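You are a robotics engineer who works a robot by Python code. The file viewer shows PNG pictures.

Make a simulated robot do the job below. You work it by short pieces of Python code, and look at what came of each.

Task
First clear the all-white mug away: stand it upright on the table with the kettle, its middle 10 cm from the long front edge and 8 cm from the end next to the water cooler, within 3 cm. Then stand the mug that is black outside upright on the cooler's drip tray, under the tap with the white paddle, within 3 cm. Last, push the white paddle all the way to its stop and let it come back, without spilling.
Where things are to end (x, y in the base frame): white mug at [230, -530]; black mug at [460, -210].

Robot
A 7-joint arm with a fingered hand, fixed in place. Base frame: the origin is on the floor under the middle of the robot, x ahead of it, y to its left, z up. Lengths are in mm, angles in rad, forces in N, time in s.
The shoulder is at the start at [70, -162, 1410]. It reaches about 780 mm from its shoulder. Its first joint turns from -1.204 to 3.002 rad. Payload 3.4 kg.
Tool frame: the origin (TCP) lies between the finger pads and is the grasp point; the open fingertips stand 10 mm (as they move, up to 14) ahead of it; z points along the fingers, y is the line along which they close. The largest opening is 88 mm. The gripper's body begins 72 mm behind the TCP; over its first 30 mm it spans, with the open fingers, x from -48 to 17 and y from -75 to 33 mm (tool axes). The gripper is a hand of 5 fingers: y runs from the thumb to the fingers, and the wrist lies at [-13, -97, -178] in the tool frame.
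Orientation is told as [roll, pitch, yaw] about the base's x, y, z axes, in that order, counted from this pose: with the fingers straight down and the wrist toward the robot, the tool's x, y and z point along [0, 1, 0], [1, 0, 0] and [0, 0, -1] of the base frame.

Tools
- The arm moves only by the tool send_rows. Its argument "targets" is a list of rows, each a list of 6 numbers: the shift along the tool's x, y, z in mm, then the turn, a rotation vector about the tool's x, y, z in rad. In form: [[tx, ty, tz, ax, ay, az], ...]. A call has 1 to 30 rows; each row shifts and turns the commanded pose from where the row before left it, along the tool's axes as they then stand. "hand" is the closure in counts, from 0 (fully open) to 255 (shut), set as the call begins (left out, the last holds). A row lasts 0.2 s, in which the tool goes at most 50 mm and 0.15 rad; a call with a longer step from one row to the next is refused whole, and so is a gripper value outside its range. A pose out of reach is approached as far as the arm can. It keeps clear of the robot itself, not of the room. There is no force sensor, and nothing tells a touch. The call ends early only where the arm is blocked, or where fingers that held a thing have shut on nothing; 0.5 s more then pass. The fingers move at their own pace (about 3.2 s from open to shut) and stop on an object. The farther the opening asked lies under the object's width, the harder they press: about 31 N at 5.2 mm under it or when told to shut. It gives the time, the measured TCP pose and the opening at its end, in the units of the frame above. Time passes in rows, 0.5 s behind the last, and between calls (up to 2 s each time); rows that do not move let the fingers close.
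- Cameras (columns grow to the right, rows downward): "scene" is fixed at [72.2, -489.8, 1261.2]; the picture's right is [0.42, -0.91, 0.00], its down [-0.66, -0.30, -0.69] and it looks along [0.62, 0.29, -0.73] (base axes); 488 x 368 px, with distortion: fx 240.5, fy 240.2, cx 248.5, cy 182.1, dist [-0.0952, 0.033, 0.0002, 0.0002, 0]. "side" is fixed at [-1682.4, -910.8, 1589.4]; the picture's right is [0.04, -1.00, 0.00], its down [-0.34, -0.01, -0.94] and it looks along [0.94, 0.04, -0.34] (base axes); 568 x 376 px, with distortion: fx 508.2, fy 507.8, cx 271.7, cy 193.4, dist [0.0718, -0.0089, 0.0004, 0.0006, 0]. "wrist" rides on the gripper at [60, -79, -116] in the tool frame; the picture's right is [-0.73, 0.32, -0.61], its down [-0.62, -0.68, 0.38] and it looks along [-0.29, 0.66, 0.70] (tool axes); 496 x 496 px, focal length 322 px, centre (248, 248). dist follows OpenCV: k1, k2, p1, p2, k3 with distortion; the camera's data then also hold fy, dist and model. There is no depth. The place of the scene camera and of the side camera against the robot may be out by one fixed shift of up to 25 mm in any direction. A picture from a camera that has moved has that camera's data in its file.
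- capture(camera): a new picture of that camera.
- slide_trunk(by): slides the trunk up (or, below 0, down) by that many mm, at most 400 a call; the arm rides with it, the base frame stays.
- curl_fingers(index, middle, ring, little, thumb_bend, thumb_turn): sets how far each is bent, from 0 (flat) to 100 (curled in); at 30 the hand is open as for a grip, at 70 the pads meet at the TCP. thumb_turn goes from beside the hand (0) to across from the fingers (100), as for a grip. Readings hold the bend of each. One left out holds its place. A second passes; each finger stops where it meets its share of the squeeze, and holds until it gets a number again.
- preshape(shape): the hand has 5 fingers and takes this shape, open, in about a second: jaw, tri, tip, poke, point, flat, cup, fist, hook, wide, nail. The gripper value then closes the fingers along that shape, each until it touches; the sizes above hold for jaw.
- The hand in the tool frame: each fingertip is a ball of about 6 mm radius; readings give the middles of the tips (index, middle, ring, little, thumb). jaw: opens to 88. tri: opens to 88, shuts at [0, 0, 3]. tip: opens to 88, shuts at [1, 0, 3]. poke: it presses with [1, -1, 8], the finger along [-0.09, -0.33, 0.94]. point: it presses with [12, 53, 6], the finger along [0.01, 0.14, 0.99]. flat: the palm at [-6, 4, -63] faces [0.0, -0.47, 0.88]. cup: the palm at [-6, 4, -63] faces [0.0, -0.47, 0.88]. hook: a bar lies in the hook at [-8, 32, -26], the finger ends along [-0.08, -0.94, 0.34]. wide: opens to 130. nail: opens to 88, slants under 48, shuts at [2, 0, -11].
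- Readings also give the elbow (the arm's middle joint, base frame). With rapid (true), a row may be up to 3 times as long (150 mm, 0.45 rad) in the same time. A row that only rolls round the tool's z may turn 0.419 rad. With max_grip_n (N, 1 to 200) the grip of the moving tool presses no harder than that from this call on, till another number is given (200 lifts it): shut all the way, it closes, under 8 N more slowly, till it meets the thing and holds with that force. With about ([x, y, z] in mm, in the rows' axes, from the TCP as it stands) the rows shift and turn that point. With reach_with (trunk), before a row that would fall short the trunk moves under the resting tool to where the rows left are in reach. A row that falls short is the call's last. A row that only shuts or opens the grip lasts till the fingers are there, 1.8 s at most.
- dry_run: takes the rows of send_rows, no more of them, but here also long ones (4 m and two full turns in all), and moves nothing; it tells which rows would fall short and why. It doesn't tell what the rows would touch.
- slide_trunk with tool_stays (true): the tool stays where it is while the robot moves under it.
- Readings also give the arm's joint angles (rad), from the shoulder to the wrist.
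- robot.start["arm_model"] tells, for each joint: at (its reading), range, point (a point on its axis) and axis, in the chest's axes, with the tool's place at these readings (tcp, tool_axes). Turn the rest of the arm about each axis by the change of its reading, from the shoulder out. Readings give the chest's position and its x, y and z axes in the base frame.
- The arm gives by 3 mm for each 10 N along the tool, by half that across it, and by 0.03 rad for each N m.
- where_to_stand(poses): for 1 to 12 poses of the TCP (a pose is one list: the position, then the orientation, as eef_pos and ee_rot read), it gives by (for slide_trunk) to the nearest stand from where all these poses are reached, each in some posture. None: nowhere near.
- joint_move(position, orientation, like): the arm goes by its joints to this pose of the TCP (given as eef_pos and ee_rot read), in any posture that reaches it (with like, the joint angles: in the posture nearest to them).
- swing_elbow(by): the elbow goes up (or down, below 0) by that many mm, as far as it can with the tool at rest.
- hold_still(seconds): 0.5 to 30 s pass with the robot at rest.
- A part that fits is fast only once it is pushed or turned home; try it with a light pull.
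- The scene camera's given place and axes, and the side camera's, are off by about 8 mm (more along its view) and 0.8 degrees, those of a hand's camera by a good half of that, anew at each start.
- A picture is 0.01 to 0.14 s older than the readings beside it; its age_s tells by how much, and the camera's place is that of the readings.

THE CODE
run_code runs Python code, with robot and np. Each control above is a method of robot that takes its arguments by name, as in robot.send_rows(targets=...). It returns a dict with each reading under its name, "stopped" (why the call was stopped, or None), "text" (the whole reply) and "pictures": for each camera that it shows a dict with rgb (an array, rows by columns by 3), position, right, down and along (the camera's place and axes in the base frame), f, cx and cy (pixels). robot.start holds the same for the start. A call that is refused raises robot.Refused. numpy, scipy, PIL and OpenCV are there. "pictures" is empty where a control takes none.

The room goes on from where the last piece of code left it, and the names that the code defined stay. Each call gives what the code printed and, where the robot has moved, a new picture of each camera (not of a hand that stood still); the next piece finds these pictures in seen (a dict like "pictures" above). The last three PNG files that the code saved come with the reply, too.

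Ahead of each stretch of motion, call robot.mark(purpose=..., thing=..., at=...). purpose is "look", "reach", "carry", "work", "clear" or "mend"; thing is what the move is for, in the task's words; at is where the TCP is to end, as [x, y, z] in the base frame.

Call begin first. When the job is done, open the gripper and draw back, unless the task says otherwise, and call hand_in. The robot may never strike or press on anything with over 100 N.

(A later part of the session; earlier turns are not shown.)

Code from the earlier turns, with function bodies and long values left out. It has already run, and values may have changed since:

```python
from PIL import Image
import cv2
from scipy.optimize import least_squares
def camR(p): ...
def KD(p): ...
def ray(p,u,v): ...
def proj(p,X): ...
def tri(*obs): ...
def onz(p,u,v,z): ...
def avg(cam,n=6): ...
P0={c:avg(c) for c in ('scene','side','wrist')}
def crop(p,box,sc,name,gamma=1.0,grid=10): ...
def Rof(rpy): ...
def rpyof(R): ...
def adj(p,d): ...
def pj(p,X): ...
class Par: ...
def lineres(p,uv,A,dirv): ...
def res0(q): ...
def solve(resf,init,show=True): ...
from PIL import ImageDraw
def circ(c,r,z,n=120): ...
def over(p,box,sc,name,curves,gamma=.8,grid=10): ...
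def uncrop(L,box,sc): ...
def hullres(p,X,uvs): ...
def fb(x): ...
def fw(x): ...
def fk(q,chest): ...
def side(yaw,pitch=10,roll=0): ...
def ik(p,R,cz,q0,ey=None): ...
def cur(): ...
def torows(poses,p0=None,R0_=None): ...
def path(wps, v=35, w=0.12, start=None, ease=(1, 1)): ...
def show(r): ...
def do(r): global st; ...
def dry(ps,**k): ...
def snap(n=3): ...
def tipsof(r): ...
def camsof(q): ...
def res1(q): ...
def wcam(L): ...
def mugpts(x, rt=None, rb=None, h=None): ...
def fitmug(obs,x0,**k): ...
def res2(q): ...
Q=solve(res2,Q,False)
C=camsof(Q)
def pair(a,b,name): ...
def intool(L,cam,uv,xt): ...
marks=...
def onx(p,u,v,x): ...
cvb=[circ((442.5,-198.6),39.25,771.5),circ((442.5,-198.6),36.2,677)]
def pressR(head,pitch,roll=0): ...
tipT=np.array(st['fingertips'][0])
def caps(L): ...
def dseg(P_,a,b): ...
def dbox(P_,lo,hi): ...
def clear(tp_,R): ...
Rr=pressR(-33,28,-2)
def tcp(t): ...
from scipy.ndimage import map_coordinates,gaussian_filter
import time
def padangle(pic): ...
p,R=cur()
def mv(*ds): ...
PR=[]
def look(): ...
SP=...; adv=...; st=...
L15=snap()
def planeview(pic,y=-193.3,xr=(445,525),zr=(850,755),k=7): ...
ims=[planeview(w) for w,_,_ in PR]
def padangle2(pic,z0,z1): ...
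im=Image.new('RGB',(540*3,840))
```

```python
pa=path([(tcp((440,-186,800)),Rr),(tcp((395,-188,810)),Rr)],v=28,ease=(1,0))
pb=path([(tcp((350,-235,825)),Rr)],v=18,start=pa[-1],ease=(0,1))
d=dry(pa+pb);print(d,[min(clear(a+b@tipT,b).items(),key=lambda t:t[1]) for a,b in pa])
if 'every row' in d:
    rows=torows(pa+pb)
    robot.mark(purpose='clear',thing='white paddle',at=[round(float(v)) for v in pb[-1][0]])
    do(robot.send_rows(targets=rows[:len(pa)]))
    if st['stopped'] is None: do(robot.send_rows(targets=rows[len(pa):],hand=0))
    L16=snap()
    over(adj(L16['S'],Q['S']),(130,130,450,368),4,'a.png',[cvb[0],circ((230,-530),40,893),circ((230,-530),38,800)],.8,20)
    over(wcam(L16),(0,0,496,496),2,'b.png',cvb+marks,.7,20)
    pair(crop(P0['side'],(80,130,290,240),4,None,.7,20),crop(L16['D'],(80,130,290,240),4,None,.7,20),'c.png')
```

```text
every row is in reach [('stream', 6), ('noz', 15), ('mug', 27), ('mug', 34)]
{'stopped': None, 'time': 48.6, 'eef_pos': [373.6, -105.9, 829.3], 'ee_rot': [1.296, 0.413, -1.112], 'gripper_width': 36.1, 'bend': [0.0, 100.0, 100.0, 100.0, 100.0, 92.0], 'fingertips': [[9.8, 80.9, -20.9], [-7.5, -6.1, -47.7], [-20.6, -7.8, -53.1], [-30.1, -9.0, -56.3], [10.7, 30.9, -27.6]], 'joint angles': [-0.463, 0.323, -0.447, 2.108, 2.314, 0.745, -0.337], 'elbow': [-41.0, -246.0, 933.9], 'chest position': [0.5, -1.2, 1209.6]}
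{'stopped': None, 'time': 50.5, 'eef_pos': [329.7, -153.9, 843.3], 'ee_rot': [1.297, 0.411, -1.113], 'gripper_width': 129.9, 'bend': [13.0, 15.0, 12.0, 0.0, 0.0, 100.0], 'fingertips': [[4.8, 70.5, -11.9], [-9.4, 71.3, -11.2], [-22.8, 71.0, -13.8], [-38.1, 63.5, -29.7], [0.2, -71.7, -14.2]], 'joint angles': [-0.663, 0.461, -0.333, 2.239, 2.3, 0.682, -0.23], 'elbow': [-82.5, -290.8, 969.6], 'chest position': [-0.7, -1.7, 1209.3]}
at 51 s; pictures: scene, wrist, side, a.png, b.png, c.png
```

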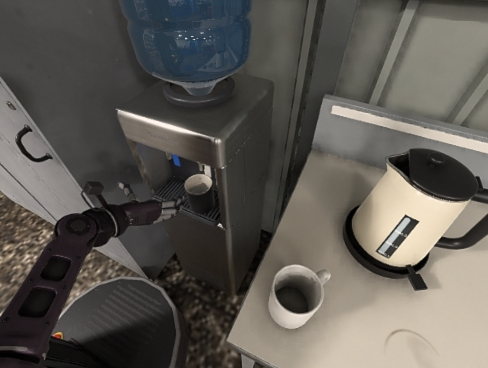

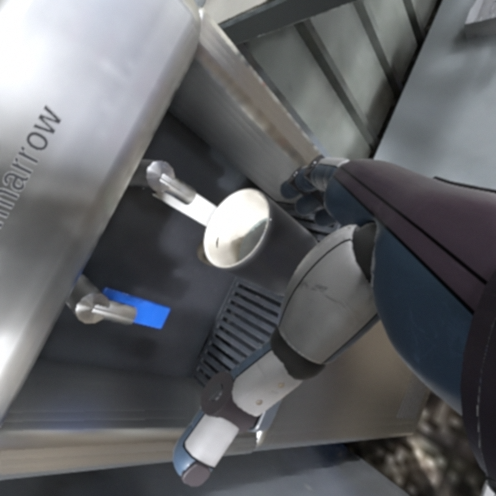

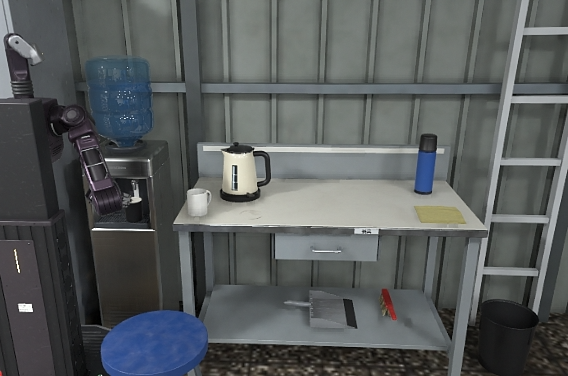

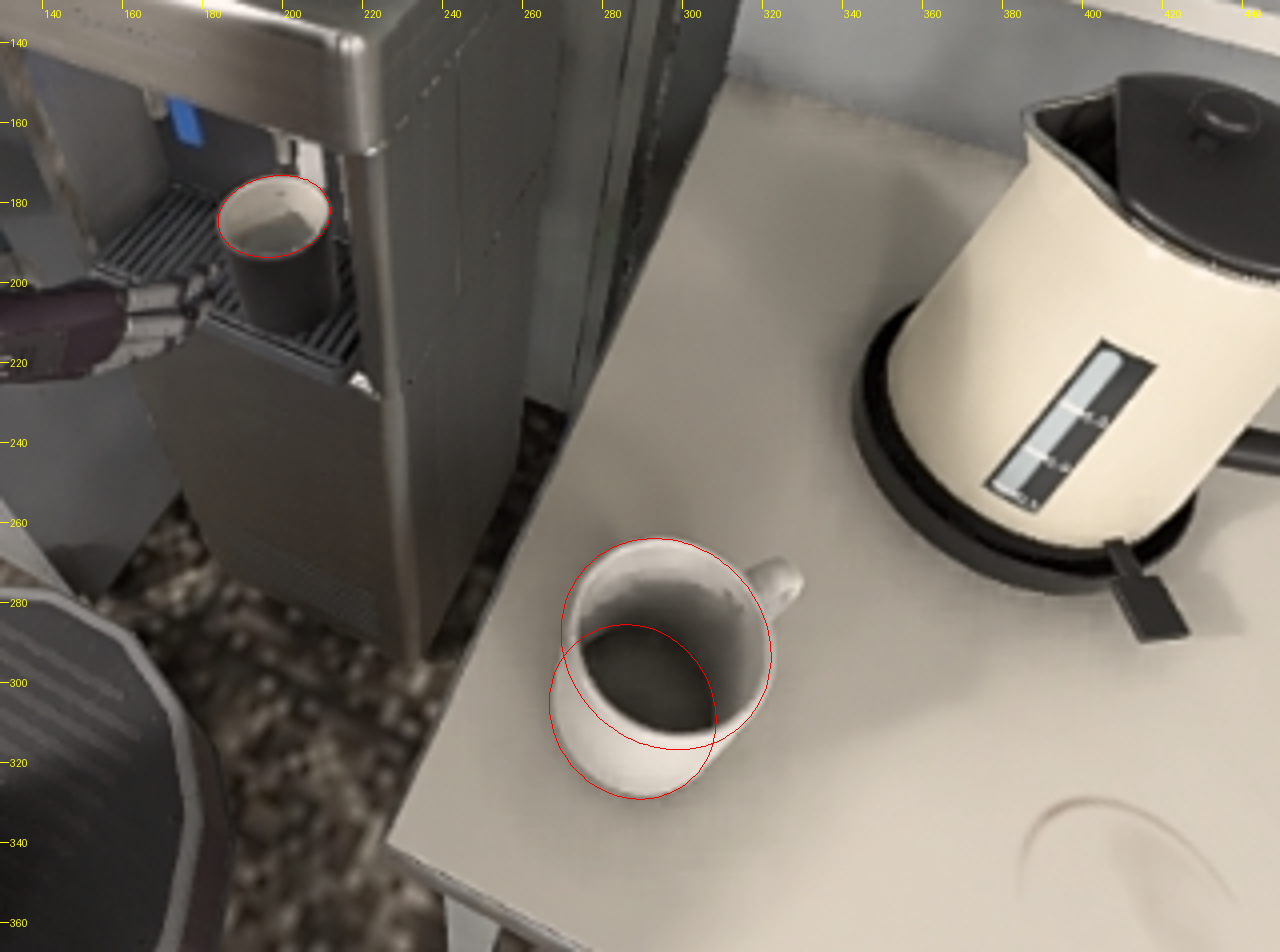

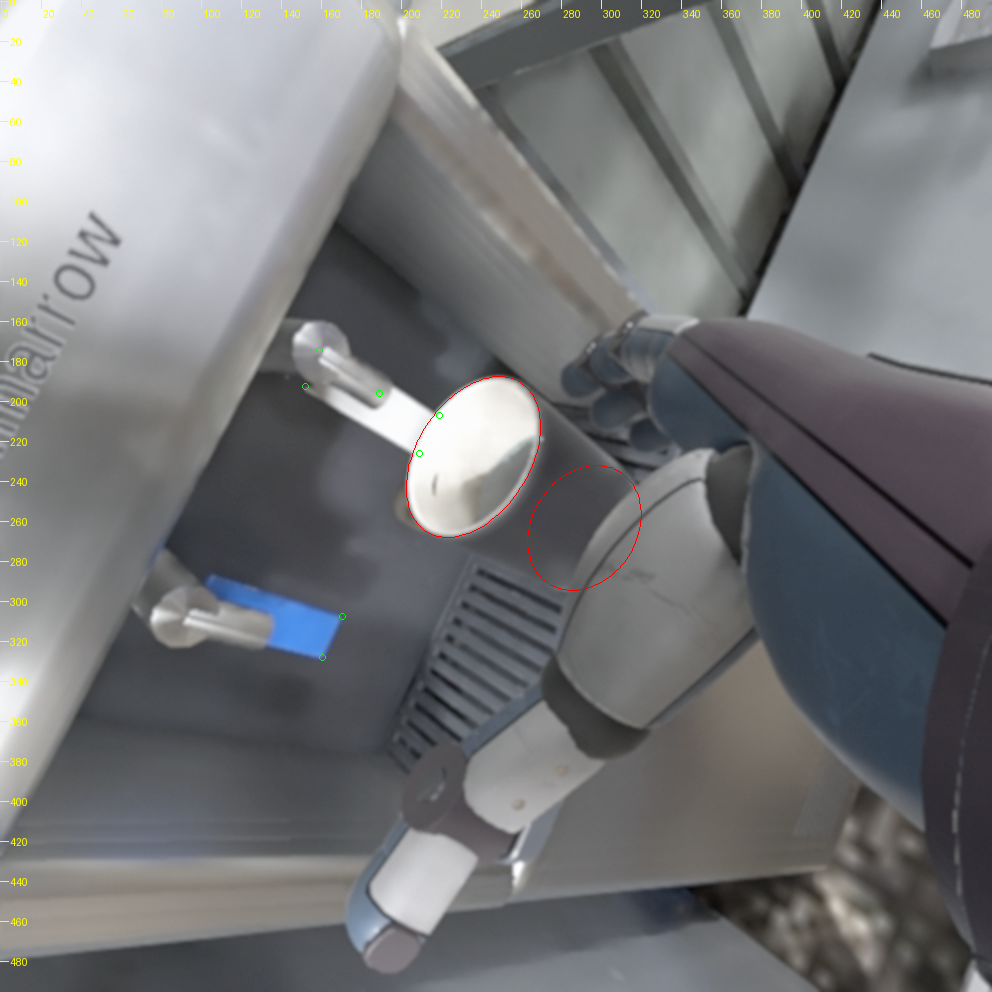

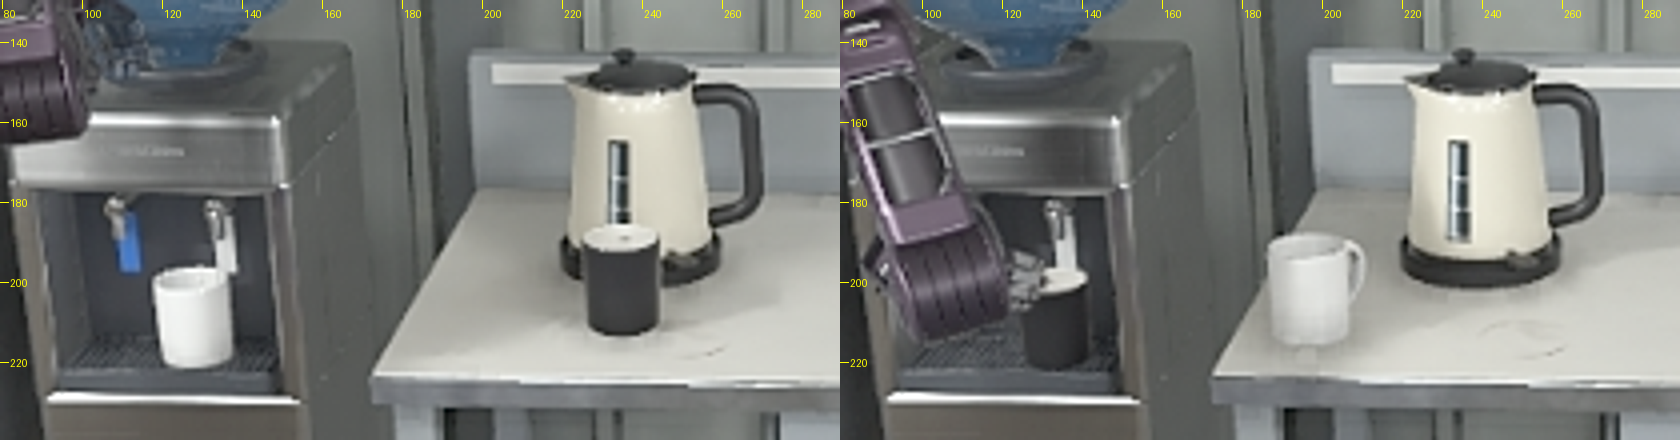

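Request:
hand_in()

```text
Handed in.
```

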